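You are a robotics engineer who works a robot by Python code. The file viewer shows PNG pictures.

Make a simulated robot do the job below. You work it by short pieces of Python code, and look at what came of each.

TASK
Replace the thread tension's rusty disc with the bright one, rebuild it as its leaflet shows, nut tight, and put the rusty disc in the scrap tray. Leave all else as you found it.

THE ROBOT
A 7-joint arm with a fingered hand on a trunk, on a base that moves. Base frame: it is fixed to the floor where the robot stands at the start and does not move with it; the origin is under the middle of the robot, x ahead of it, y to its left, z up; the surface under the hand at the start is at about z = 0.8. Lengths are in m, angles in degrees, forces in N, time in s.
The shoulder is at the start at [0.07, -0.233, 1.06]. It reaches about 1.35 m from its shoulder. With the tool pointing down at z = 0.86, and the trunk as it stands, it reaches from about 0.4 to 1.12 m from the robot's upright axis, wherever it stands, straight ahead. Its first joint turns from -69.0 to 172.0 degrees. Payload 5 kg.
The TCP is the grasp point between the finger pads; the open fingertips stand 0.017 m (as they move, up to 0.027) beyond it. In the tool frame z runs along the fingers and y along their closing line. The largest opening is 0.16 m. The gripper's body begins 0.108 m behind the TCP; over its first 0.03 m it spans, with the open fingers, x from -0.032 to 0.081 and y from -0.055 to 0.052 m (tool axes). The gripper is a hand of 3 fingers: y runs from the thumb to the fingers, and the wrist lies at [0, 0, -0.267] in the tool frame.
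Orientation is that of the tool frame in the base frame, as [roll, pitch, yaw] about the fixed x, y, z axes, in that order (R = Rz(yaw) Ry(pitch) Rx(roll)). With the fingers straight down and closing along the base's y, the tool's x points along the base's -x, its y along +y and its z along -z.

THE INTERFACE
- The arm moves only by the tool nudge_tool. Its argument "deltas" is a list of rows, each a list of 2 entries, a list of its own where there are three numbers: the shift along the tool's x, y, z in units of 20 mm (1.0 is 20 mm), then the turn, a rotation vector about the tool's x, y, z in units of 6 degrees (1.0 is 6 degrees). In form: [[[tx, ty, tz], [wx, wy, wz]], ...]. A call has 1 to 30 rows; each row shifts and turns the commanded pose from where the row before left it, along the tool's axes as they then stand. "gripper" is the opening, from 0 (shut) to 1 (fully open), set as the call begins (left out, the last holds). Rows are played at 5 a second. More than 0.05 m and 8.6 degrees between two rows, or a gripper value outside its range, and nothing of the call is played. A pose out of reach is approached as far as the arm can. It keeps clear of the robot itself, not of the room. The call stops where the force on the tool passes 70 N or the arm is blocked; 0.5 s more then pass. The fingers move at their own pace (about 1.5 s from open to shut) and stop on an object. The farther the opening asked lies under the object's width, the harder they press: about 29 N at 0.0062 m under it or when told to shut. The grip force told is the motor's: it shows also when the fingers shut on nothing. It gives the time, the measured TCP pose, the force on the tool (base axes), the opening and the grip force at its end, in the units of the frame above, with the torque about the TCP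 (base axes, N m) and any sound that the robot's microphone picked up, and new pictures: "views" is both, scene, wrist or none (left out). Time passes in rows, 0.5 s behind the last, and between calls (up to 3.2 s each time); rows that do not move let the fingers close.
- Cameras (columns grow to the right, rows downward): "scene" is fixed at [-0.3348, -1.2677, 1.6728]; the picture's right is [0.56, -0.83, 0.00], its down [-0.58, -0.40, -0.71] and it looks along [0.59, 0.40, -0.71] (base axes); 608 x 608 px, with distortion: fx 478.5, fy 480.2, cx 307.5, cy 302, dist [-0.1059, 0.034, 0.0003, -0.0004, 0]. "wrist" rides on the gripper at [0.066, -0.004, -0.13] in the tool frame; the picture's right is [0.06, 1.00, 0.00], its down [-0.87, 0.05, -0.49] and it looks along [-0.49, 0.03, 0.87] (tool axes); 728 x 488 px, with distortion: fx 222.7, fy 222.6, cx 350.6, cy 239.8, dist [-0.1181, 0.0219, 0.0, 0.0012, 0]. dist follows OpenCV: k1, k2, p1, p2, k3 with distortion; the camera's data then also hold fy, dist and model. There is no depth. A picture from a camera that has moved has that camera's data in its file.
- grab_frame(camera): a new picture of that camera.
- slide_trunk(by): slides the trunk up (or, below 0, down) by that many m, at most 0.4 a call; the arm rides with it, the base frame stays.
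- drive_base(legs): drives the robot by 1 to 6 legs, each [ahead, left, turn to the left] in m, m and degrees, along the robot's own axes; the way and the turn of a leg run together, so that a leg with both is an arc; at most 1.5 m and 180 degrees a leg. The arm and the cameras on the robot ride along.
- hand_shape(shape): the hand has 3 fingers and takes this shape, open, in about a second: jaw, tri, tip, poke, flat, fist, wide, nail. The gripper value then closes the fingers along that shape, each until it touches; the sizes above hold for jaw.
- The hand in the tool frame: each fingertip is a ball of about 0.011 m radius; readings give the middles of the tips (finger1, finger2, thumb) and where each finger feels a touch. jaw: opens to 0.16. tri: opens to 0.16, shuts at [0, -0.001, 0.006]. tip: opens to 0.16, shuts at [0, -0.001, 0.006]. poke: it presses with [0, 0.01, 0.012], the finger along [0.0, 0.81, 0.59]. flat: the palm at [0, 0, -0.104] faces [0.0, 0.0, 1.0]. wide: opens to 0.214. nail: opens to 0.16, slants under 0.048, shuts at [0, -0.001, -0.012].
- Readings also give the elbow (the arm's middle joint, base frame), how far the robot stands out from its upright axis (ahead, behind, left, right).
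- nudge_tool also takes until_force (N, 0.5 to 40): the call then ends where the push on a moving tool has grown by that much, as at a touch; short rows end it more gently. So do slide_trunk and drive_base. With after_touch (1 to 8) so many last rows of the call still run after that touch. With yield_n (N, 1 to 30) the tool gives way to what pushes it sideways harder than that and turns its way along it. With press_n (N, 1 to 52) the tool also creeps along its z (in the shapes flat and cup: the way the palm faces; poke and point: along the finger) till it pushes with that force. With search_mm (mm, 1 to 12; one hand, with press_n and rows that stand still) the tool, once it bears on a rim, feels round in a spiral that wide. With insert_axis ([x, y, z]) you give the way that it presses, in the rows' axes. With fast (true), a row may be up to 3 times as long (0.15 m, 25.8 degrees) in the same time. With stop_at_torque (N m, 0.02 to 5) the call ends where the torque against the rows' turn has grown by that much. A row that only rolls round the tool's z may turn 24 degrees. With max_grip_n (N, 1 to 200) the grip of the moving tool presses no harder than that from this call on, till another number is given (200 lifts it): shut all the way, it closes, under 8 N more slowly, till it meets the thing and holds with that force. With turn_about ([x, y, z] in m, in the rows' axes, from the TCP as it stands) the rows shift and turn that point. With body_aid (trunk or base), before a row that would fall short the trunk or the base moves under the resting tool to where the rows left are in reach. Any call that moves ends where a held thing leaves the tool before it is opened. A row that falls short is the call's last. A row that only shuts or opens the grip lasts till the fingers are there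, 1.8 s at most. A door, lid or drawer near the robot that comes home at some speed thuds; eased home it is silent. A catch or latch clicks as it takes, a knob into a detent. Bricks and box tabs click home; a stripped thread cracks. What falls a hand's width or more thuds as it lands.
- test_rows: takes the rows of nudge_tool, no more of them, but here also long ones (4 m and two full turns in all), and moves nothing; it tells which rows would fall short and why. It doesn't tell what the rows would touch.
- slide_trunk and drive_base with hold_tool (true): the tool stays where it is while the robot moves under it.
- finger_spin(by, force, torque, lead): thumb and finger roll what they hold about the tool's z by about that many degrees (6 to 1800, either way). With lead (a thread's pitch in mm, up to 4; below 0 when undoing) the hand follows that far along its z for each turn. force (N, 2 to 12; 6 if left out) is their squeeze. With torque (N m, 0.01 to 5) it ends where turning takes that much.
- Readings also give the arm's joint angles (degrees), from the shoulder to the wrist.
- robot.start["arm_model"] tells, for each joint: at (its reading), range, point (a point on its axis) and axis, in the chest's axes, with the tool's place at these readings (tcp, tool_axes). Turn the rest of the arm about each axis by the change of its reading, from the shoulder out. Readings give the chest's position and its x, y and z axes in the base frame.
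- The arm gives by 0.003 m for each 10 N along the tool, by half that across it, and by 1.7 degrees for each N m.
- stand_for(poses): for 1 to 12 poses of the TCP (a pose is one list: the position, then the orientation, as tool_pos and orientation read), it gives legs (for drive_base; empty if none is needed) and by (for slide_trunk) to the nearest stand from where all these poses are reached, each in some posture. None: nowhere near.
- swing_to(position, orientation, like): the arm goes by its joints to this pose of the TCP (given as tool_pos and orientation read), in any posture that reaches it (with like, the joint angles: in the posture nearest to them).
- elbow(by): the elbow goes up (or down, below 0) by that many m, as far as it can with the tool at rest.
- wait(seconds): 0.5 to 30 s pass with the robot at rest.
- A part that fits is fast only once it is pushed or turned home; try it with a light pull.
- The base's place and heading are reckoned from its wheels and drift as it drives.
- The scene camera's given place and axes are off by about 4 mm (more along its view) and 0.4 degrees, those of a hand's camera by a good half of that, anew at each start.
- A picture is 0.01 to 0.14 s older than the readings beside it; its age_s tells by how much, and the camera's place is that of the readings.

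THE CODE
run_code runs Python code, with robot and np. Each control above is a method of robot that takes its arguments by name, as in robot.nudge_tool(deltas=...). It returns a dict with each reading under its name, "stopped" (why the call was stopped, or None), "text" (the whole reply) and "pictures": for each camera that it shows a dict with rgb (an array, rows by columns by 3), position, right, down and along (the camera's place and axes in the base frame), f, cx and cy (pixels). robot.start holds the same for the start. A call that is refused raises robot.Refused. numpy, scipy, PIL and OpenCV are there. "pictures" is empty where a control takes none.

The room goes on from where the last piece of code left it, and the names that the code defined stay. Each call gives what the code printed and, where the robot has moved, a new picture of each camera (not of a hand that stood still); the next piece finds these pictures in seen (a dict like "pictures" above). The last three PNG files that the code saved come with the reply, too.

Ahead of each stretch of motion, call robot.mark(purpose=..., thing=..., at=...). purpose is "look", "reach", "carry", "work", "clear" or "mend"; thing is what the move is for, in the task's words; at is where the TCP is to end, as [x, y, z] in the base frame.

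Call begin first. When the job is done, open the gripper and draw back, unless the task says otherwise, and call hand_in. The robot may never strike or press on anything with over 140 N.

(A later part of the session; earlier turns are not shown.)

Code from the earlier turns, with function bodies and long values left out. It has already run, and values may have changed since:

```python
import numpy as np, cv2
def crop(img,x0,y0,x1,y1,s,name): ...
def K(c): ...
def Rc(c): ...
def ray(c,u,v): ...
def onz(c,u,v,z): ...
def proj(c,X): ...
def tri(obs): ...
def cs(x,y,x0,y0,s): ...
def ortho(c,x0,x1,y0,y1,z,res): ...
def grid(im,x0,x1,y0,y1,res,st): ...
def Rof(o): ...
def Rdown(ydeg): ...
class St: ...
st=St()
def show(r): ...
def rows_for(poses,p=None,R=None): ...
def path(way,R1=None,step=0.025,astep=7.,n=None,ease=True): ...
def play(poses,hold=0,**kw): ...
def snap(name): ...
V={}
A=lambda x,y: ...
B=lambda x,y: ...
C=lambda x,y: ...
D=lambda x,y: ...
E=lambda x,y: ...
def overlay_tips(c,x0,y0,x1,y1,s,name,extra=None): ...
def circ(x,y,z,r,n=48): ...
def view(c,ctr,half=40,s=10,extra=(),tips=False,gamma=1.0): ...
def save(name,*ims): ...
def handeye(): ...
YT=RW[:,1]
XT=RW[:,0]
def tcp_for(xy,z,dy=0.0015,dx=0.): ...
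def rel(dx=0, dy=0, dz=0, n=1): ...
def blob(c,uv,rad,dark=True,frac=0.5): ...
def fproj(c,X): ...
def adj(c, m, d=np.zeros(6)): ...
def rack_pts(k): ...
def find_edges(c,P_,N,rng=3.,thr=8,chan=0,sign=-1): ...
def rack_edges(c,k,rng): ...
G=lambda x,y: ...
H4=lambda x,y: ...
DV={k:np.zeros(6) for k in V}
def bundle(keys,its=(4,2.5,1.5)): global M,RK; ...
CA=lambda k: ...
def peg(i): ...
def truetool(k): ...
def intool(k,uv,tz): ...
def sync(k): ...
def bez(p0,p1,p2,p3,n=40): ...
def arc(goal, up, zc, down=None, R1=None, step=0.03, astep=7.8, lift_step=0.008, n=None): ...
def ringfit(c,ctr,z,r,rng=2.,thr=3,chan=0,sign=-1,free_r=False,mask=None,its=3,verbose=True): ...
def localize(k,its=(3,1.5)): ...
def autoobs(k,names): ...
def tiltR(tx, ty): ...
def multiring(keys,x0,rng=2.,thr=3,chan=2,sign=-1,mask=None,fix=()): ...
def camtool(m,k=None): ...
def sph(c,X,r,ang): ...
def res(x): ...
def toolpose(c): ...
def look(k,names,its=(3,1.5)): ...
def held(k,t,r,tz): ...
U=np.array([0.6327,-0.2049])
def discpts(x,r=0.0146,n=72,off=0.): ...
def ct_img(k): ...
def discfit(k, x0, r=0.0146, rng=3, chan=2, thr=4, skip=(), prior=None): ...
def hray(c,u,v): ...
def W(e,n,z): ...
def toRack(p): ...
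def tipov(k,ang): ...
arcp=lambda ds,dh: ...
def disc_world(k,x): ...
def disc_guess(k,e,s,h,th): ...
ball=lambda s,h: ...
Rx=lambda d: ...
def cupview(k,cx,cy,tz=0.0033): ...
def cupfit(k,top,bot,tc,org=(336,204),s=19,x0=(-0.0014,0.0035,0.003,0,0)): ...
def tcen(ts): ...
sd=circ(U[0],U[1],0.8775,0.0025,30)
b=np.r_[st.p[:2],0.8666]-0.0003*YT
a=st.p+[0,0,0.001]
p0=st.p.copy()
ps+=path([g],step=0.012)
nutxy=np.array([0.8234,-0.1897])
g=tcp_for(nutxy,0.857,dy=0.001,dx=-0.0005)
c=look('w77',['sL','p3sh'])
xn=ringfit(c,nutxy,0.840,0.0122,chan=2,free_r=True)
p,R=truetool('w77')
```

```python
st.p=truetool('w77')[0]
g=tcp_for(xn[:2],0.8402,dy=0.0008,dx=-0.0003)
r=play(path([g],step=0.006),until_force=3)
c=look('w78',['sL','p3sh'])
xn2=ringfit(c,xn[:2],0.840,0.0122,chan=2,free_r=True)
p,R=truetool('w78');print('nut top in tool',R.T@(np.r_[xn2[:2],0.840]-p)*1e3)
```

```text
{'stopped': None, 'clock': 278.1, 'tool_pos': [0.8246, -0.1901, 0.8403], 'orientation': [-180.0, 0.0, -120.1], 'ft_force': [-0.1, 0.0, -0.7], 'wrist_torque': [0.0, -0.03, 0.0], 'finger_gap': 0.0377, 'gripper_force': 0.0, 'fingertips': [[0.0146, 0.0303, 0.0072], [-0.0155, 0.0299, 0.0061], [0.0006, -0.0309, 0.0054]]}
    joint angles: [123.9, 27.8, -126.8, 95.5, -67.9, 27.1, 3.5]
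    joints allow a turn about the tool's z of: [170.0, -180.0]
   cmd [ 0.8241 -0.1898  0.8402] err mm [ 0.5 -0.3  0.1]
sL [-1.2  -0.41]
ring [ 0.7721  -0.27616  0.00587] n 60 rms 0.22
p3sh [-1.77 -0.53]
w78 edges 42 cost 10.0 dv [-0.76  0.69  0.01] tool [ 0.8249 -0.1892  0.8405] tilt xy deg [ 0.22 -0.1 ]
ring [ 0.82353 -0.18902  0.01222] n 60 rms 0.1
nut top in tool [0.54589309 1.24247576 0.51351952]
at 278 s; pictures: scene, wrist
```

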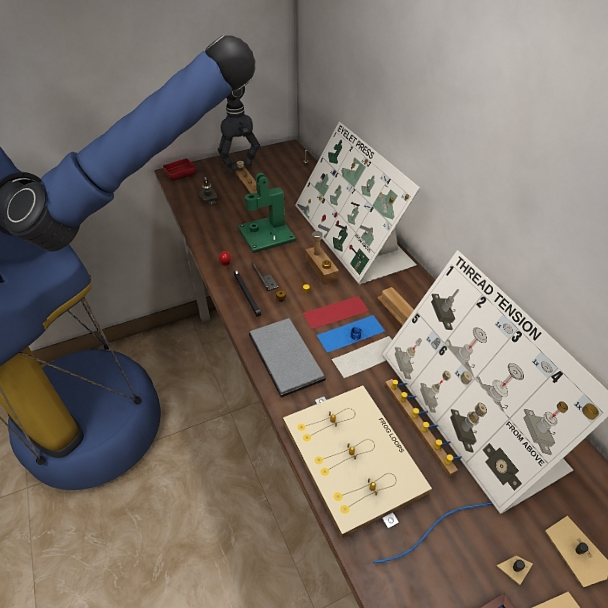

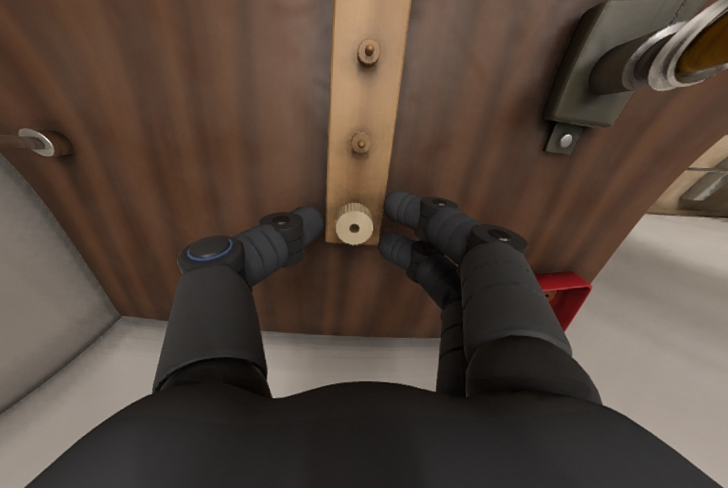

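```python
st.p=truetool('w78')[0]
r=play([],hold=5,gripper=0,max_grip_n=10)
print([l for l in r['text'].split('\n') if 'touch' in l])
robot.mark(purpose='carry',thing='the nut',at=[float(U[0]),float(U[1]),0.890])
r=play(path([st.p+[0,0,0.016]],n=4))
c=look('w79',['sL','p3sh'])
def nutfit(k,x0=(0,0.001,0.0005)):
    p,R=truetool(k);c=CA(k);q=p+R@np.array(x0)
    xx=ringfit(c,q[:2],q[2],0.01221,chan=2,free_r=True)
    t=R.T@(np.r_[xx[:2],q[2]]-p);print('nut top in tool',np.round(t*1e3,2),'r',xx[2])
    return t,view(c,np.r_[xx[:2],q[2]],30,14,[circ(xx[0],xx[1],q[2],xx[2]),circ(xx[0],xx[1],q[2]-0.0155,xx[2]),circ(xx[0],xx[1],q[2],0.0031)],gamma=0.8)
tn,im=nutfit('w79');save('a.png',im)
```

```text
{'stopped': None, 'clock': 280.2, 'tool_pos': [0.8244, -0.1902, 0.8405], 'orientation': [-179.9, 0.0, -120.1], 'ft_force': [-0.1, 0.5, 0.1], 'wrist_torque': [-0.01, -0.02, -0.01], 'finger_gap': 0.0144, 'gripper_force': 8.4, 'fingertips': [[0.0154, 0.0176, 0.0072], [-0.0144, 0.0166, 0.006], [-0.0002, -0.0187, 0.0055]]}
    mean force: [0.03, -0.22, 0.09]
    touch: [[0.0109, 0.0117, 0.0064], [-0.0088, 0.0099, 0.0061], [-0.001, -0.0106, 0.0053]]
    joint angles: [123.9, 27.8, -126.8, 95.5, -67.9, 27.1, 3.5]
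    joints allow a turn about the tool's z of: [170.0, -180.0]
   cmd [ 0.8249 -0.1892  0.8405] err mm [-0.5 -1.  -0. ]
['touch: [[0.0109, 0.0117, 0.0064], [-0.0088, 0.0099, 0.0061], [-0.001, -0.0106, 0.0053]]']
{'stopped': None, 'clock': 281.4, 'tool_pos': [0.8239, -0.1905, 0.8576], 'orientation': [-179.9, 0.0, -120.1], 'ft_force': [-0.3, -0.4, 0.4], 'wrist_torque': [0.0, 0.01, -0.01], 'finger_gap': 0.0141, 'gripper_force': 10.0, 'fingertips': [[0.0149, 0.017, 0.0064], [-0.0144, 0.0166, 0.006], [-0.0002, -0.0187, 0.0055]]}
    touch: [[0.01, 0.0114, 0.0054], [-0.0099, 0.01, 0.0061], [-0.0008, -0.01, 0.0049]]
    joint angles: [125.2, 27.7, -127.1, 95.2, -68.2, 28.3, 3.1]
    joints allow a turn about the tool's z of: [170.0, -180.0]
   cmd [ 0.8249 -0.1892  0.8565] err mm [-1.  -1.3  1.1]
sL [ 0.73 -1.03]
ring [ 0.77121 -0.27657  0.00586] n 60 rms 0.24
p3sh [-0.56 -1.81]
w79 edges 41 cost 8.1 dv [-0.02  1.01 -0.48] tool [ 0.8248 -0.1905  0.8576] tilt xy deg [ 0.22 -0.13]
ring [ 0.82228 -0.18878  0.0121 ] n 60 rms 0.3
nut top in tool [-0.22  3.05  0.49] r 0.012097847732191254
view origin 327 199 scale 14
at 281 s; pictures: scene, wrist, a.png
```

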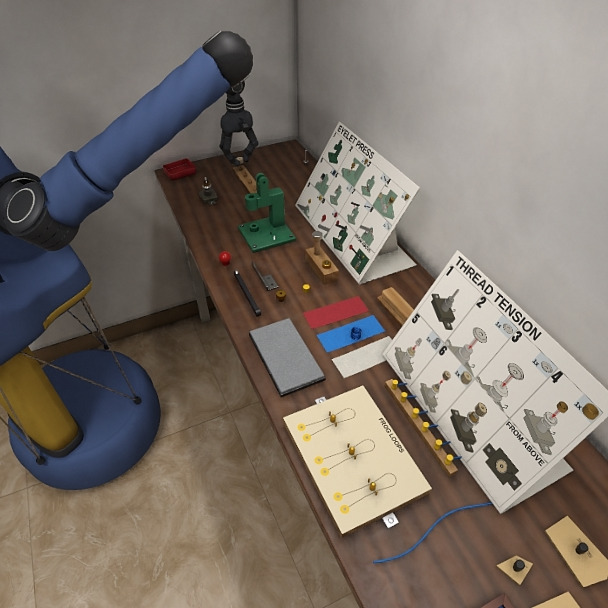

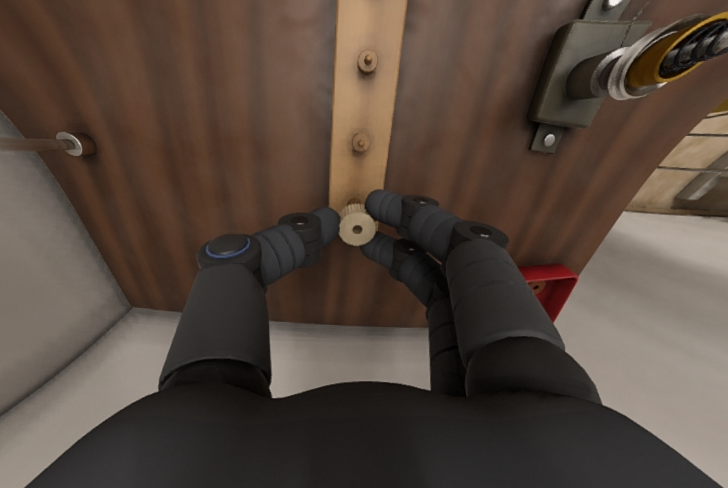

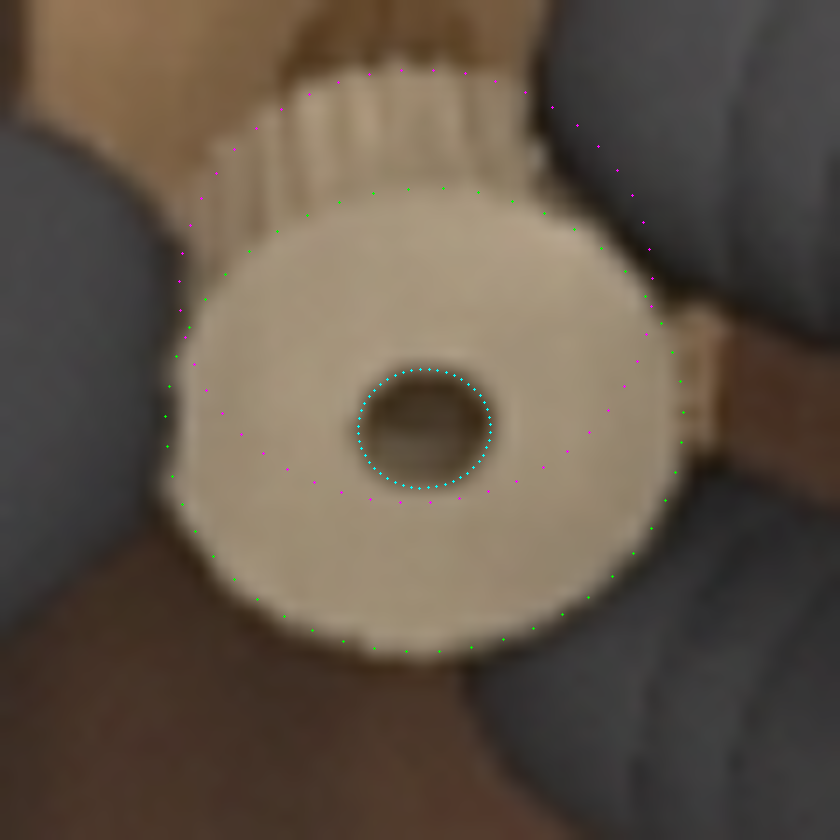

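```python
st.p=truetool('w79')[0]
g=tcp_for(U,0.9015,dy=0.0029,dx=0.0)
r=play(arc(g,0.012,0.932,down=0.928,step=0.024,lift_step=0.012))
c=look('w80',['sR'])
p,R=truetool('w80')
print('stud top in tool',R.T@(np.r_[U[:2],0.8775]-p)*1e3)
tn,im=nutfit('w80',(0,0.003,0.0005))
save('a.png',im,view(c,np.r_[U[:2],0.865],30,14,[circ(U[0],U[1],0.8505,0.0147),circ(U[0],U[1],0.8585,0.0101)],gamma=0.8))
```

```text
{'stopped': None, 'clock': 284.5, 'tool_pos': [0.6338, -0.2061, 0.9007], 'orientation': [-179.9, 0.1, -120.1], 'ft_force': [0.1, 0.4, -0.1], 'wrist_torque': [0.02, 0.01, 0.0], 'finger_gap': 0.0141, 'gripper_force': 9.9, 'fingertips': [[0.0149, 0.017, 0.0064], [-0.0152, 0.0159, 0.0054], [-0.0002, -0.0187, 0.0055]]}
    touch: [[0.0103, 0.011, 0.0065], [-0.0106, 0.01, 0.0058], [-0.0013, -0.0104, 0.0054]]
    joint angles: [134.8, 39.2, -122.0, 122.2, -71.1, 27.1, 18.0]
    joints allow a turn about the tool's z of: [150.0, -190.0]
   cmd [ 0.6352 -0.2064  0.9015] err mm [-1.4  0.3 -0.8]
sR [-0.25 -0.39]
w80 edges 69 cost 4.3 dv [ 0.01  0.47 -1.44] tool [ 0.6347 -0.2056  0.9011] tilt xy deg [ 0.31 -0.04]
stud top in tool [ 0.46340581  2.1966961  23.56013126]
ring [ 0.63228 -0.20402  0.01217] n 60 rms 0.26
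nut top in tool [-0.14  2.89  0.5 ] r 0.0121729958906518
view origin 326 199 scale 14
view origin 324 178 scale 14
at 284 s; pictures: scene, wrist, a.png
```

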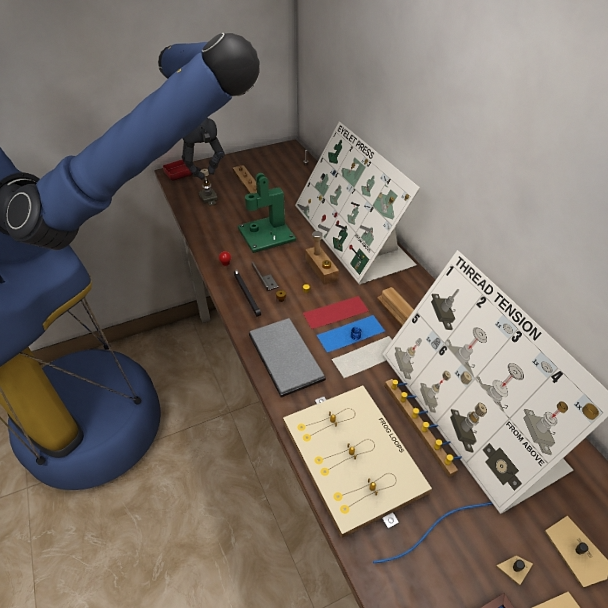

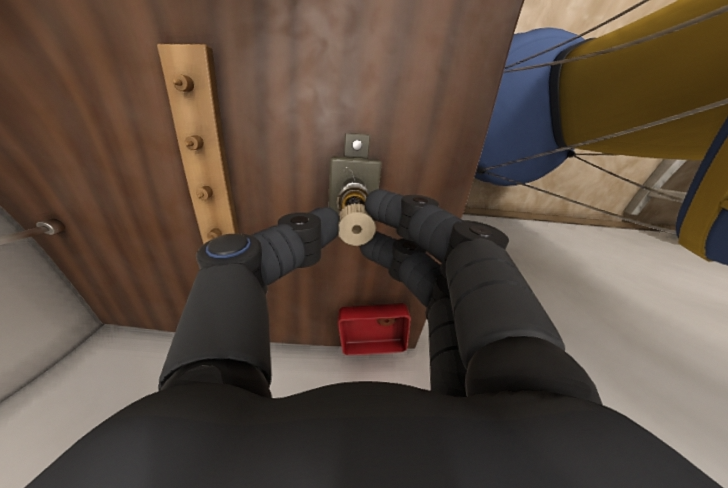

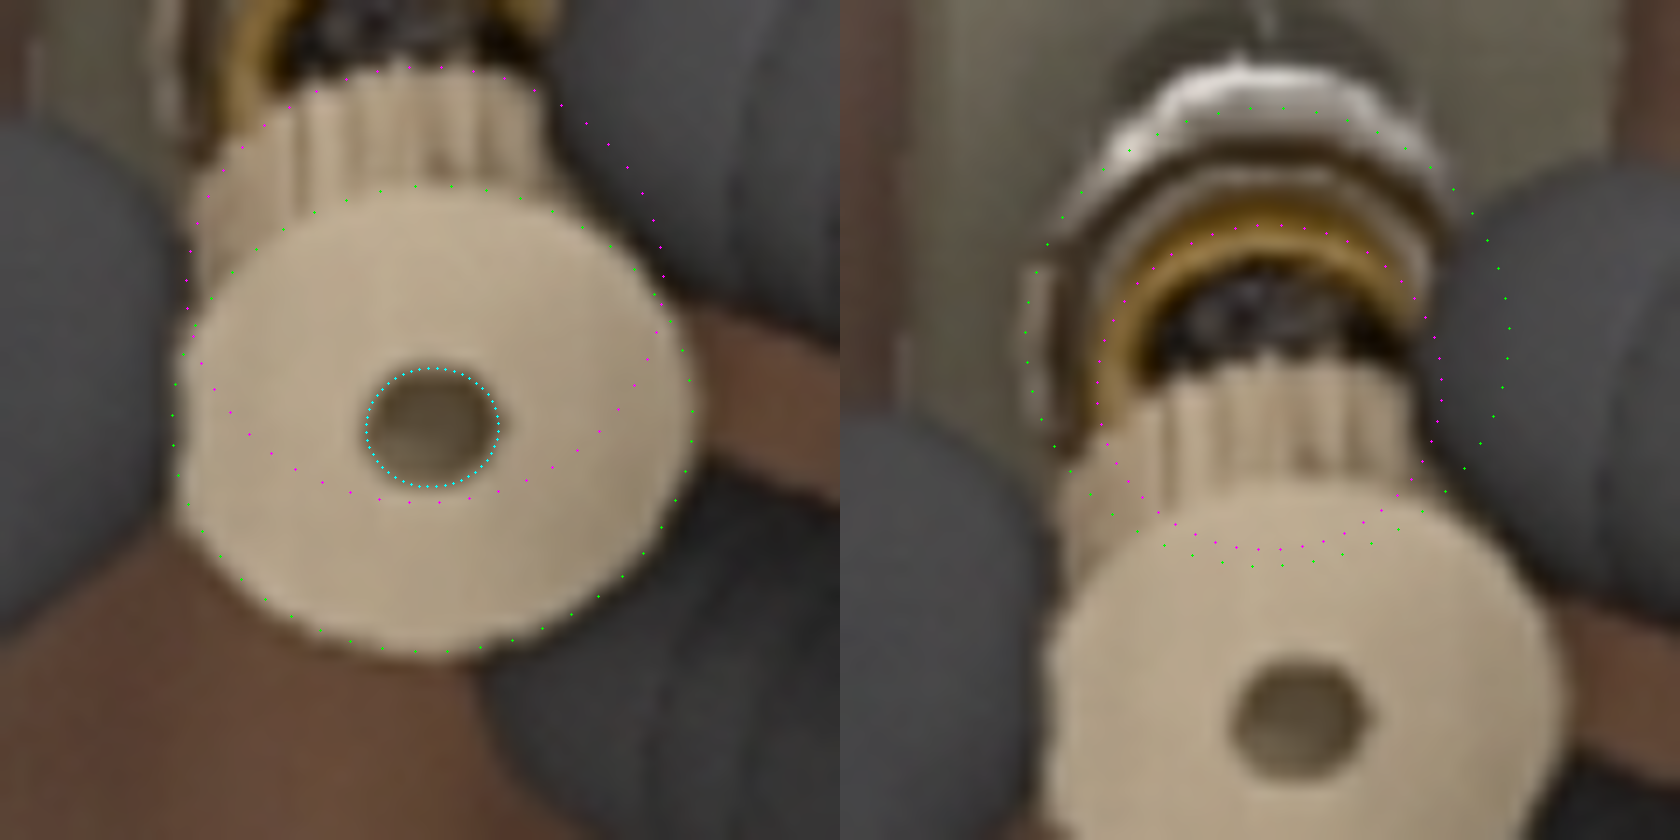

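```python
st.p=truetool('w80')[0]
a=st.p+0.0003*XT-0.0004*YT+[0,0,-0.0015]
b=np.r_[a[:2],0.887]
r=play(path([a],n=1)+[(a+(b-a)*t,st.R) for t in np.linspace(0,1,8)[1:]],until_force=3)
c=look('w81',['sR'])
p,R=truetool('w81')
print('stud top in tool',R.T@(np.r_[U[:2],0.8775]-p)*1e3)
tn,im=nutfit('w81',(0,0.003,0.0005))
save('a.png',im,view(c,np.r_[U[:2],0.865],30,14,[circ(U[0],U[1],0.8505,0.0147),circ(U[0],U[1],0.8585,0.0101)],gamma=0.8))
```

```text
{'stopped': "stopped in row 8: the force on the tool changed by as much as was asked; the commanded pose now lies on the row's line, as far along as the tool got", 'clock': 286.7, 'tool_pos': [0.6349, -0.2069, 0.8905], 'orientation': [-180.0, 0.0, -120.1], 'ft_force': [-1.6, 1.3, 1.2], 'wrist_torque': [0.02, 0.05, 0.0], 'finger_gap': 0.0142, 'gripper_force': 9.9, 'fingertips': [[0.0152, 0.0163, 0.0061], [-0.0152, 0.0159, 0.0054], [-0.0002, -0.0187, 0.0055]]}
    touch: [[0.0096, 0.0111, 0.006], [-0.0097, 0.0101, 0.0059], [-0.0019, -0.0102, 0.0047]]
    joint angles: [133.7, 39.4, -122.1, 122.4, -70.8, 26.1, 18.1]
    joints allow a turn about the tool's z of: [150.0, -190.0]
    stopped in row 8: the force on the tool changed by as much as was asked; the commanded pose now lies on the row's line, as far along as the tool got
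   cmd [ 0.6349 -0.206   0.887 ] err mm [-0.  -0.9  3.5]
sR [ 0.79 -0.47]
w81 edges 67 cost 2.4 dv [0.78 0.12 0.02] tool [ 0.6352 -0.2057  0.8897] tilt xy deg [ 0.02 -0.04]
stud top in tool [ 0.5297756   2.56443641 12.17674604]
ring [ 0.63308 -0.20416  0.01226] n 60 rms 0.28
nut top in tool [-0.3  2.6  0.5] r 0.01225716381691311
view origin 326 199 scale 14
view origin 325 184 scale 14
at 287 s; pictures: scene, wrist, a.png
```

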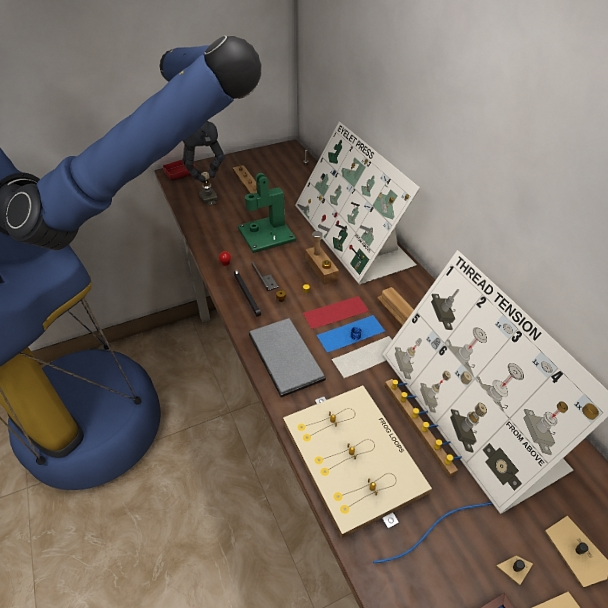

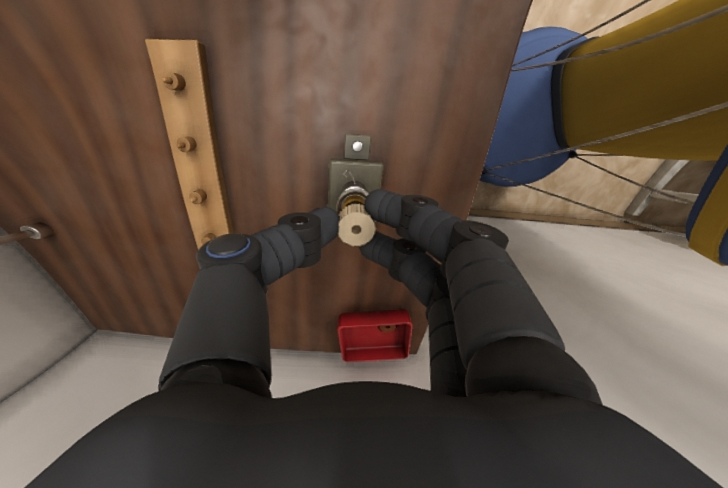

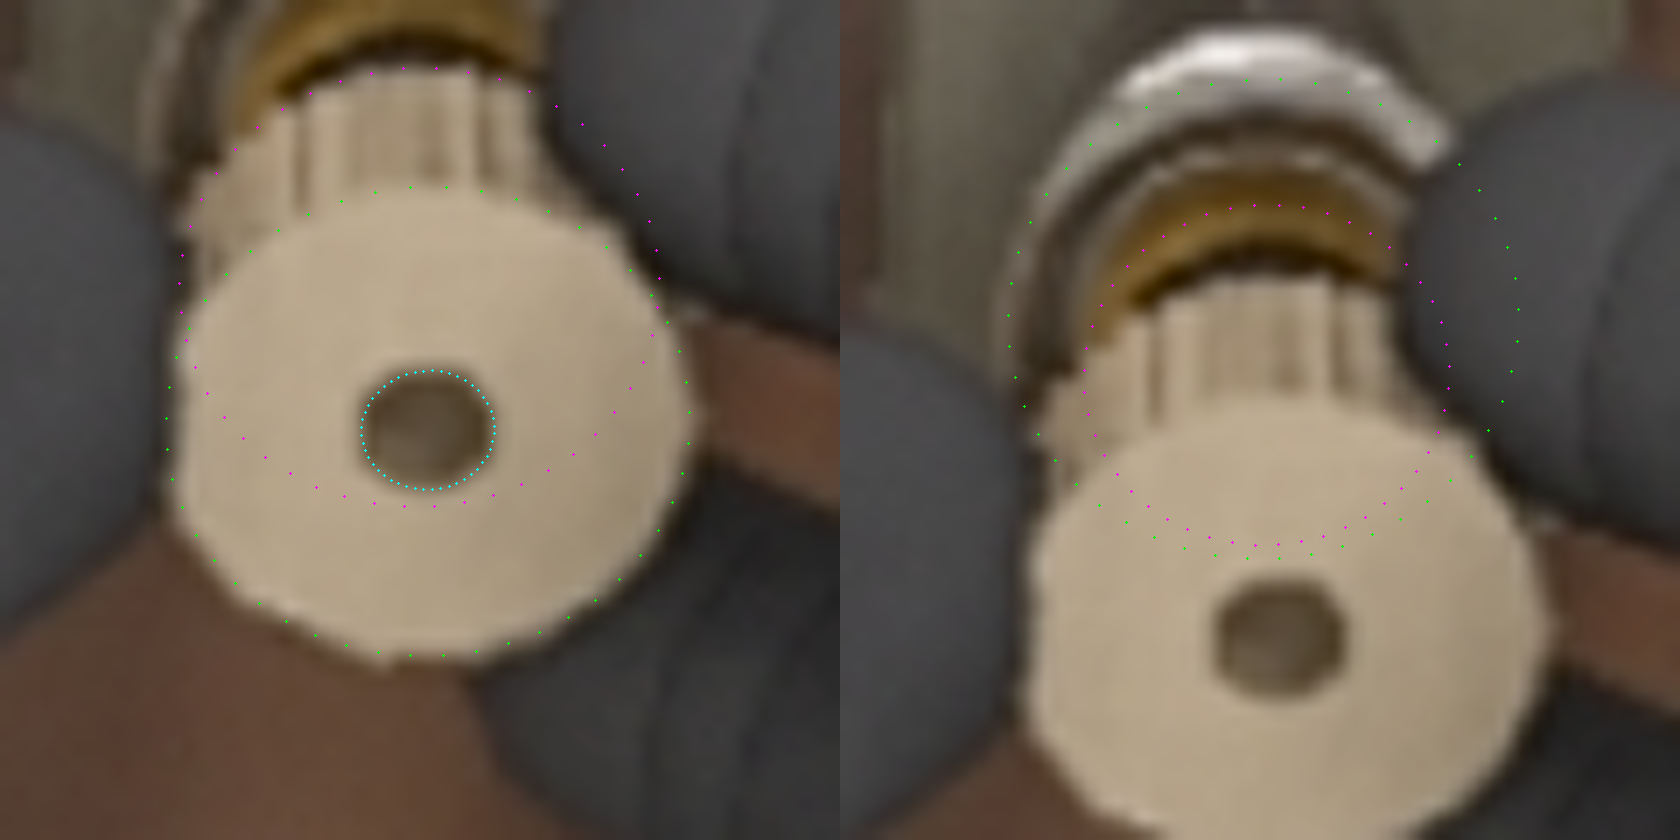

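```python
st.p=truetool('w81')[0]
robot.mark(purpose='work',thing='the nut',at=[float(U[0]),float(U[1]),0.8855])
g=st.p+0.0002*XT+0.0021*YT+[0,0,-0.0003]
r=play([(st.p.copy(),st.R)]+path([g],n=2),gripper=0.16)
c=look('w82',['sR'])
p,R=truetool('w82')
print('stud top in tool',R.T@(np.r_[U[:2],0.8775]-p)*1e3)
tn,im=nutfit('w82',(0,0.0005,0.0003))
save('a.png',im)
```

```text
{'stopped': None, 'clock': 288.2, 'tool_pos': [0.6349, -0.2065, 0.8892], 'orientation': [-179.9, 0.0, -120.1], 'ft_force': [-0.2, 0.0, 0.4], 'wrist_torque': [-0.02, 0.05, 0.01], 'finger_gap': 0.0245, 'gripper_force': 0.0, 'fingertips': [[0.0146, 0.023, 0.0066], [-0.0156, 0.0233, 0.0058], [0.0001, -0.0247, 0.005]]}
    joint angles: [133.7, 39.4, -122.1, 122.6, -70.8, 25.9, 18.3]
    joints allow a turn about the tool's z of: [150.0, -190.0]
   cmd [ 0.6333 -0.2048  0.8894] err mm [ 1.6 -1.7 -0.2]
sR [-0.19 -0.95]
w82 edges 66 cost 2.4 dv [ 0.08  0.65 -0.34] tool [ 0.6339 -0.206   0.8889] tilt xy deg [ 0.2  -0.08]
stud top in tool [-0.31876203  1.62031453 11.34990161]
ring [ 0.63294 -0.20395  0.01237] n 60 rms 0.15
nut top in tool [-1.27  1.84  0.3 ] r 0.012366402890306823
view origin 325 201 scale 14
at 288 s; pictures: scene, wrist, a.png
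```

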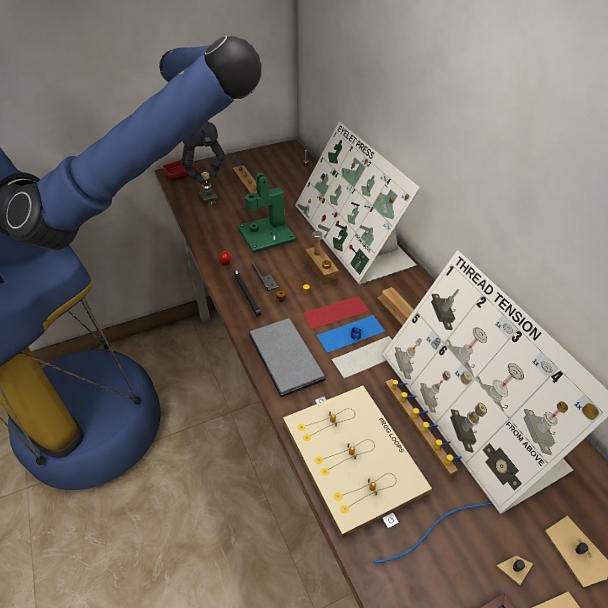

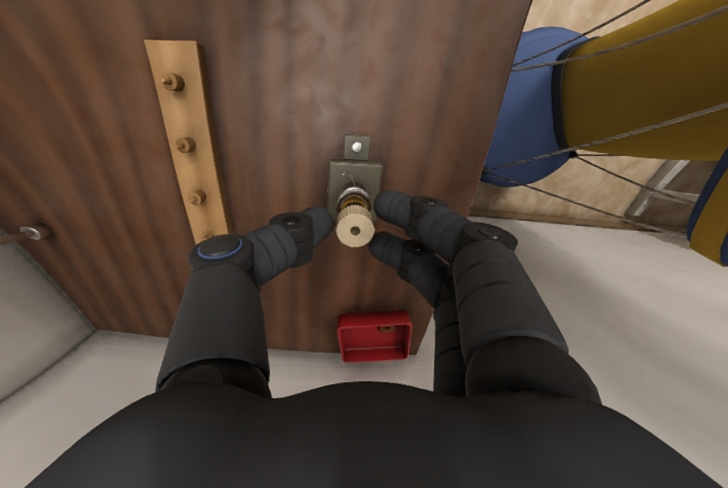

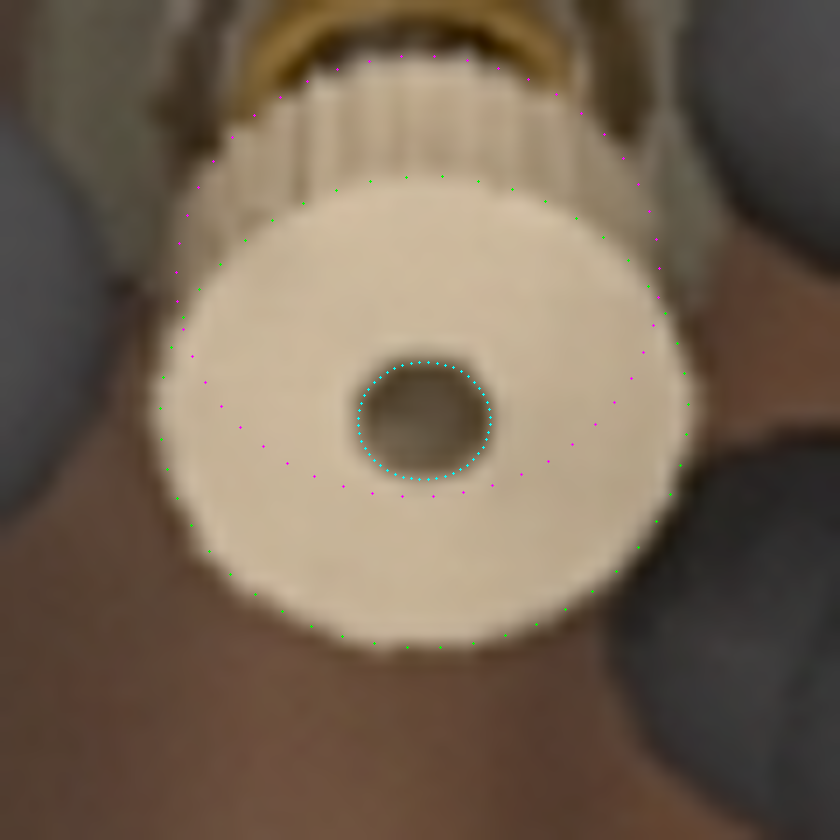

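```python
r=robot.finger_spin(by=720,lead=1,force=8,torque=0.15);show(r)
print(r['text'])
c=snap('w83');DV['w83']=np.zeros(6)
```

```text
{'stopped': None, 'clock': 336.6, 'tool_pos': [0.6317, -0.2048, 0.8877], 'orientation': [-179.4, -0.1, -120.4], 'ft_force': [1.7, -0.7, -0.6], 'wrist_torque': [0.0, 0.0, -0.02], 'finger_gap': 0.0209, 'gripper_force': 0.1, 'fingertips': [[0.0149, 0.0197, 0.0057], [-0.0147, 0.0214, 0.0068], [-0.0002, -0.0226, 0.0052]]}
    mean force: [0.36, -0.34, -0.13]
    touch: [-, -, [-0.0009, -0.012, 0.0048]]
    joint angles: [122.0, 43.1, -105.7, 122.3, -83.7, 22.2, 17.5]
    fingers rolled: 720.0
    strokes: 6
clock: 336.6
tool_pos: [0.6317, -0.2048, 0.8877]
orientation: [-179.4, -0.1, -120.4]
ft_force: [1.7, -0.7, -0.6]
mean force: [0.36, -0.34, -0.13]
wrist_torque: [0.0, 0.0, -0.02]
finger_gap: 0.0209
gripper_force: 0.1
shape: tip
fingertips: [[0.0149, 0.0197, 0.0057], [-0.0147, 0.0214, 0.0068], [-0.0002, -0.0226, 0.0052]]
touch: [-, -, [-0.0009, -0.012, 0.0048]]
joint angles: [122.0, 43.1, -105.7, 122.3, -83.7, 22.2, 17.5]
elbow: [0.4402, -0.5912, 1.2745]
trunk travel left (down, up): [-0.444, 0.496]
robot x, y, heading: [0.0031, 0.0019, -0.2]
stands out: [0.705, 0.28, 0.28, 0.685]
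chest position: [0.0039, -0.0045, 1.0523]
chest axes: [[1.0, 0.0, -0.0041], [0.0, 1.0, 0.0041], [0.0041, -0.0041, 1.0]]
fingers rolled: 720.0
strokes: 6
at 337 s; pictures: scene, wrist
```

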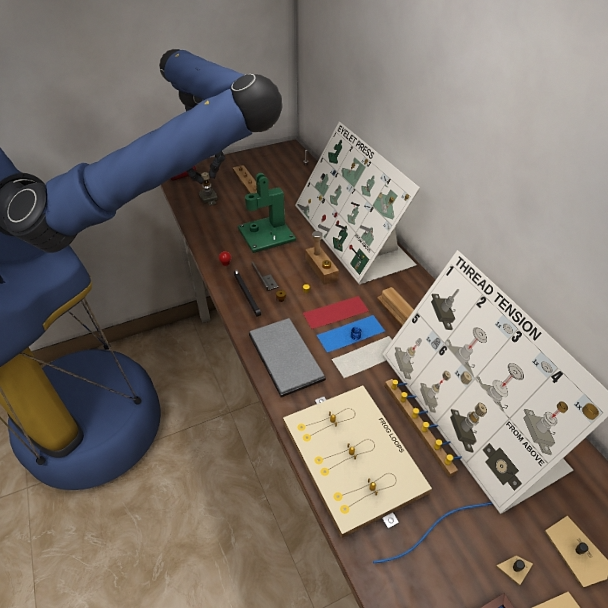

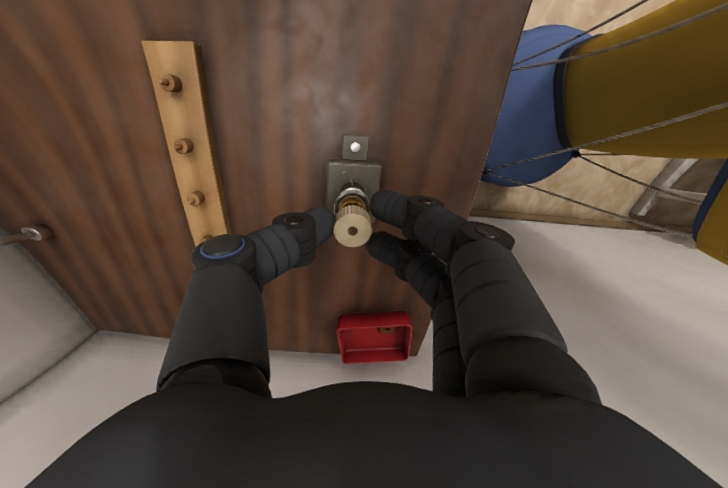

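```python
c=look('w83',['sR'])
def nuth(k,z0=0.888):
    c=CA(k);p,R=truetool(k)
    xx=ringfit(c,U[:2],z0,0.0123,chan=2,free_r=True,rng=3,verbose=False)
    o=np.array(c['position']);q=np.r_[xx[:2],z0];d=q-o
    # height from the axis, and from the apparent size
    t=(np.r_[U[:2],0]-o)@XT/(d@XT);za=(o+t*d)[2];lat=((o+t*d)-np.r_[U[:2],0])@YT
    zs=(o+d*0.01221/xx[2])[2]
    print(k,'TCP z',round(p[2],4),'nut top by axis',round(za,4),'by size',round(zs,4),'lateral mm',round(lat*1e3,2),'stud in tool',np.round(R.T@(np.r_[U[:2],p[2]]-p)*1e3,1))
    return view(c,np.r_[U[:2],0.878],32,13,[circ(xx[0],xx[1],z0,xx[2]),circ(U[0],U[1],0.8585,0.0101)],gamma=0.8)
save('a.png',nuth('w82',0.890),nuth('w83'))
print([k for k in V])
```

```text
sR [-0.49 -0.17]
w83 edges 67 cost 2.0 dv [-0.18  0.31 -0.11] tool [ 0.6327 -0.2052  0.887 ] tilt xy deg [ 0.53 -0.19]
w82 TCP z 0.8889 nut top by axis 0.8904 by size 0.8903 lateral mm 0.16 stud in tool [-0.3  1.6 -0. ]
view origin 322 191 scale 13
w83 TCP z 0.887 nut top by axis 0.8888 by size 0.8884 lateral mm 0.03 stud in tool [-0.3  0.1 -0. ]
view origin 320 192 scale 13
['w0', 'w0b', 'w1', 'w2', 'w3', 'w4', 'w5', 'w6', 'w7', 'w8', 'w9', 'w10', 'w11', 'w12', 'w13', 'w14', 'w15', 'w16', 'w17', 'w18', 'w19', 'w20', 'w21', 'w22', 'w23', 'w24', 'w25', 'w26', 'w27', 'w28', 'w29', 'w30', 'w31', 'w32', 'w33', 'w34', 'w35', 'w36', 'w37', 'w38', 'w39', 'w40', 'w41', 'w42', 'w43', 'w44', 'w45', 'w46', 'w47', 'w48', 'w49', 'w50', 'w51', 'w52', 'w53', 'w54', 'w55', 'w56', 'w57', 'w58', 'w59', 'w60', 'w61', 'w62', 'w63', 'w64', 'w65', 'w66', 'w67', 'w68', 'w69', 'w70', 'w71', 'w72', 'w73', 'w74', 'w75', 'w76', 'w77', 'w78', 'w79', 'w80', 'w81', 'w82', 'w83']
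at 337 s; pictures: a.png
```

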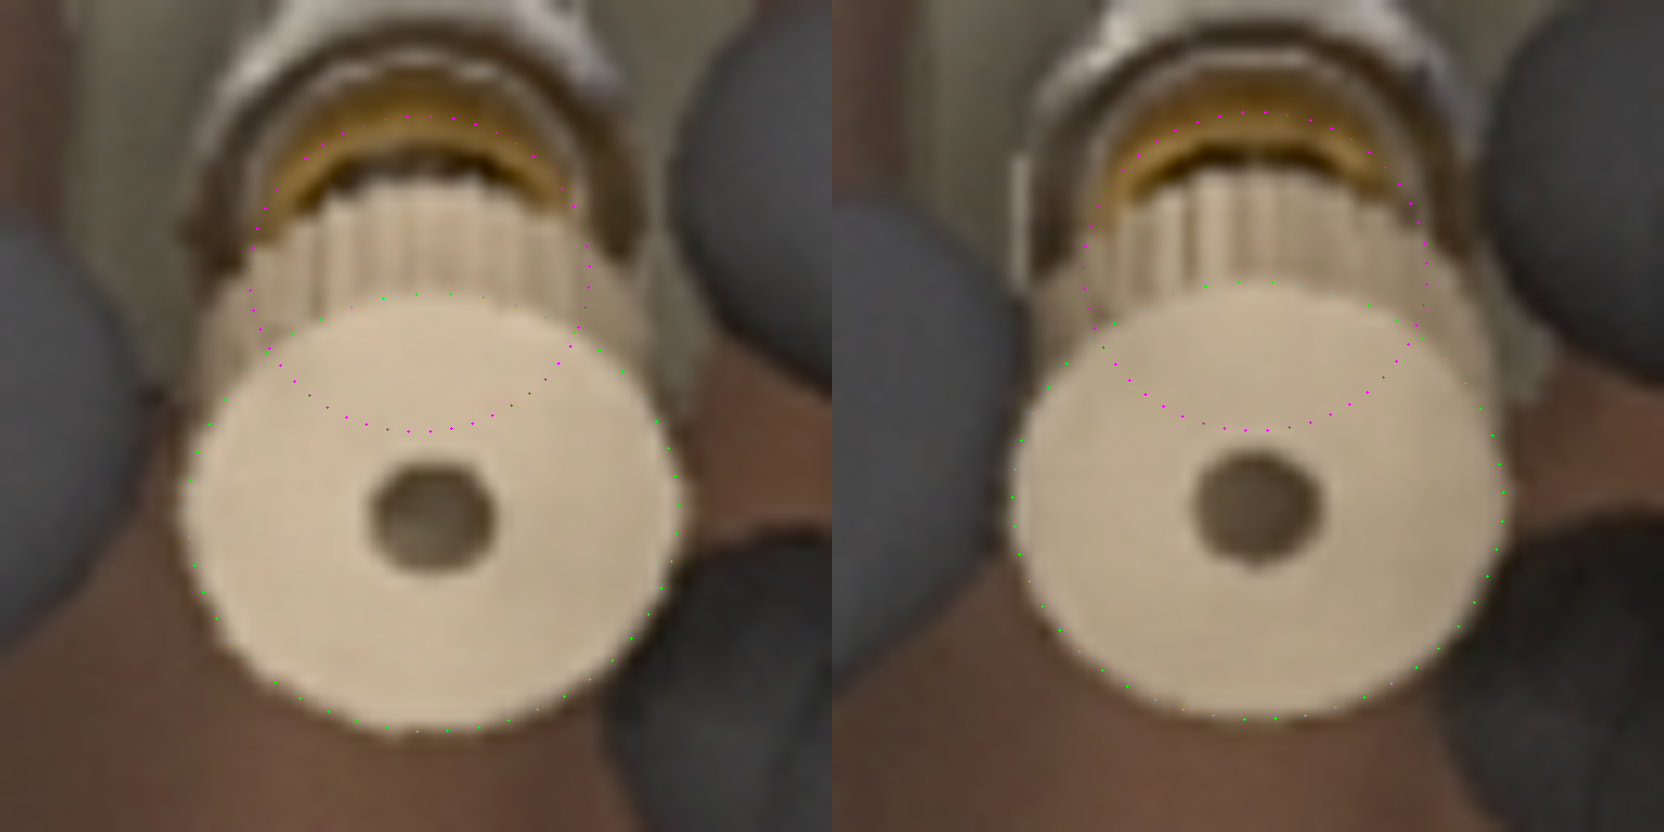

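```python
for k in ['w3','w4','w5','w6','w7','w8']:
    try:
        p,R=truetool(k)
        if np.linalg.norm(p[:2]-U[:2])<0.01: nuth(k,0.886)
        else: print(k,np.round(p,3))
    except Exception as e: print(k,repr(e))
r=robot.finger_spin(by=720,lead=1,force=8,torque=0.15);print(r['text']);st.last=r
c=look('w84',['sR'])
save('a.png',nuth('w84',0.887))
```

```text
w3 TCP z 0.8861 nut top by axis 0.8864 by size 0.8861 lateral mm 0.01 stud in tool [-0.2  1.1 -0. ]
view origin 322 192 scale 13
w4 TCP z 0.8885 nut top by axis 0.8883 by size 0.8875 lateral mm -0.06 stud in tool [ 0.2  0.3 -0. ]
view origin 321 190 scale 13
w5 TCP z 0.8968 nut top by axis 0.8838 by size 0.8863 lateral mm 0.21 stud in tool [0.5 0.5 0. ]
view origin 320 185 scale 13
w6 [ 0.822 -0.192  0.856]
w7 [ 0.824 -0.191  0.843]
w8 [ 0.823 -0.19   0.84 ]
clock: 384.6
tool_pos: [0.6328, -0.2041, 0.8844]
orientation: [-179.0, -0.2, -120.4]
ft_force: [-0.4, 0.2, -0.4]
mean force: [-0.09, 0.17, -0.42]
wrist_torque: [-0.01, 0.0, 0.0]
finger_gap: 0.023
gripper_force: 0.0
shape: tip
fingertips: [[0.0153, 0.0223, 0.0061], [-0.0145, 0.0224, 0.0059], [-0.0005, -0.0236, 0.0047]]
touch: [-, -, [0.002, -0.0128, 0.005]]
joint angles: [121.6, 42.8, -105.4, 122.3, -84.1, 21.8, 17.8]
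elbow: [0.4484, -0.5879, 1.2722]
trunk travel left (down, up): [-0.443, 0.497]
robot x, y, heading: [0.0031, 0.0019, -0.2]
stands out: [0.706, 0.28, 0.28, 0.682]
chest position: [0.0038, -0.0044, 1.0524]
chest axes: [[1.0, 0.0, -0.004], [0.0, 1.0, 0.004], [0.004, -0.004, 1.0]]
fingers rolled: 720.0
strokes: 6
sR [0.77 0.8 ]
w84 edges 67 cost 2.7 dv [ 0.27 -0.72  0.18] tool [ 0.6331 -0.204   0.8844] tilt xy deg [ 0.65 -0.72]
w84 TCP z 0.8844 nut top by axis 0.8868 by size 0.886 lateral mm -0.05 stud in tool [ 0.9 -0.1  0. ]
view origin 320 192 scale 13
at 385 s; pictures: scene, wrist, a.png
```

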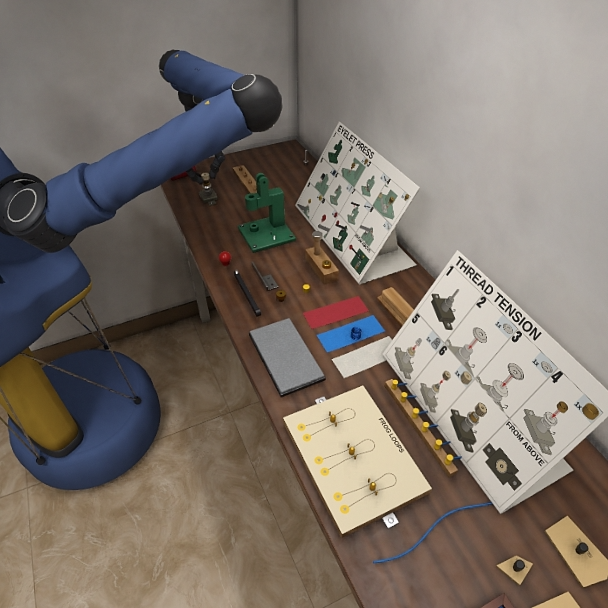

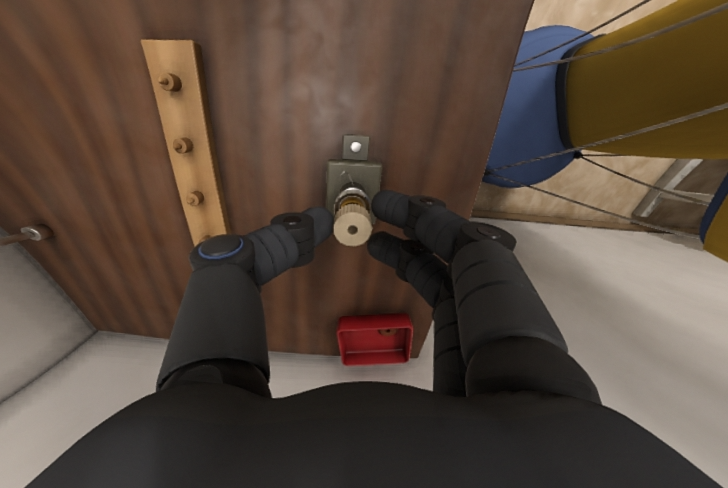

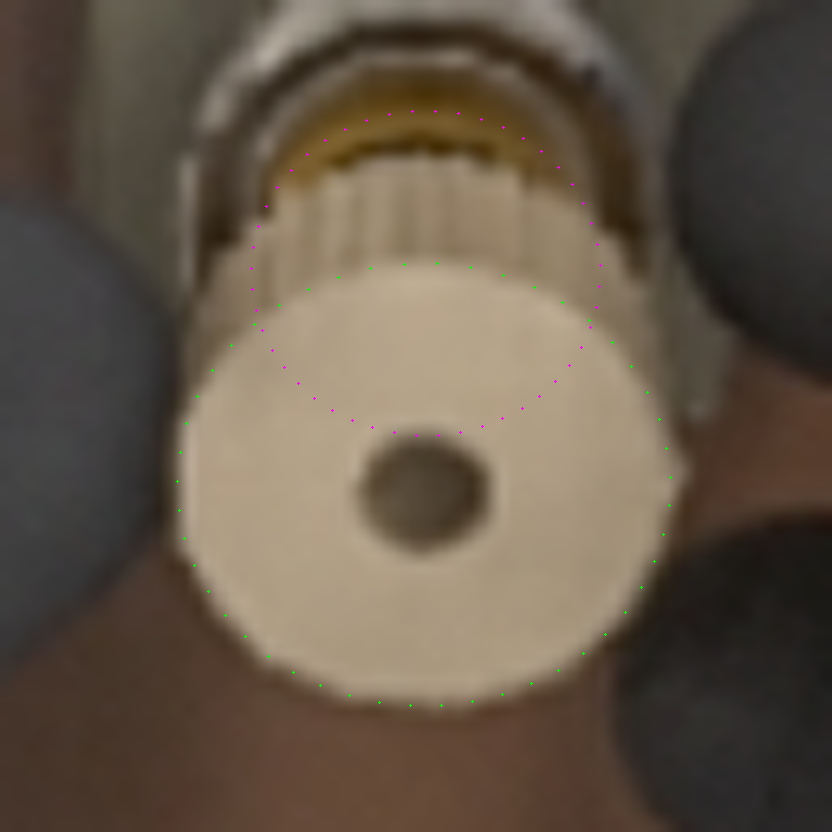

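```python
r=robot.finger_spin(by=600,lead=1,force=10,torque=0.15);print(r['text']);st.last=r
c=look('w85',['sR'])
save('a.png',nuth('w85',0.886),nuth('w3',0.886))
```

```text
clock: 420.4
tool_pos: [0.6309, -0.2066, 0.8825]
orientation: [-179.7, -0.1, -113.7]
ft_force: [0.3, 0.0, 1.2]
mean force: [-0.31, -0.31, 0.26]
wrist_torque: [-0.02, -0.01, -0.01]
finger_gap: 0.0268
gripper_force: 0.0
shape: tip
fingertips: [[0.0154, 0.0236, 0.0056], [-0.0146, 0.0243, 0.0062], [0.0001, -0.0254, 0.0057]]
joint angles: [120.5, 43.4, -104.3, 122.3, -84.8, 21.7, 10.8]
elbow: [0.4483, -0.5945, 1.2646]
trunk travel left (down, up): [-0.443, 0.497]
robot x, y, heading: [0.0031, 0.0019, -0.2]
stands out: [0.708, 0.28, 0.28, 0.686]
chest position: [0.0038, -0.0044, 1.0524]
chest axes: [[1.0, 0.0, -0.004], [0.0, 1.0, 0.004], [0.004, -0.004, 1.0]]
fingers rolled: 227.0
strokes: 5
stopped: the twist at the wrist rose to the torque asked for
sR [ 0.47 -0.5 ]
w85 edges 73 cost 3.1 dv [0.56 0.13 0.69] tool [ 0.6315 -0.2061  0.8821] tilt xy deg [ 0.22 -0.26]
w85 TCP z 0.8821 nut top by axis 0.8863 by size 0.8859 lateral mm -0.05 stud in tool [-1.6 -0.6 -0. ]
view origin 319 196 scale 13
w3 TCP z 0.8861 nut top by axis 0.8864 by size 0.8861 lateral mm 0.01 stud in tool [-0.2  1.1 -0. ]
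view origin 322 192 scale 13
at 420 s; pictures: scene, wrist, a.png
```

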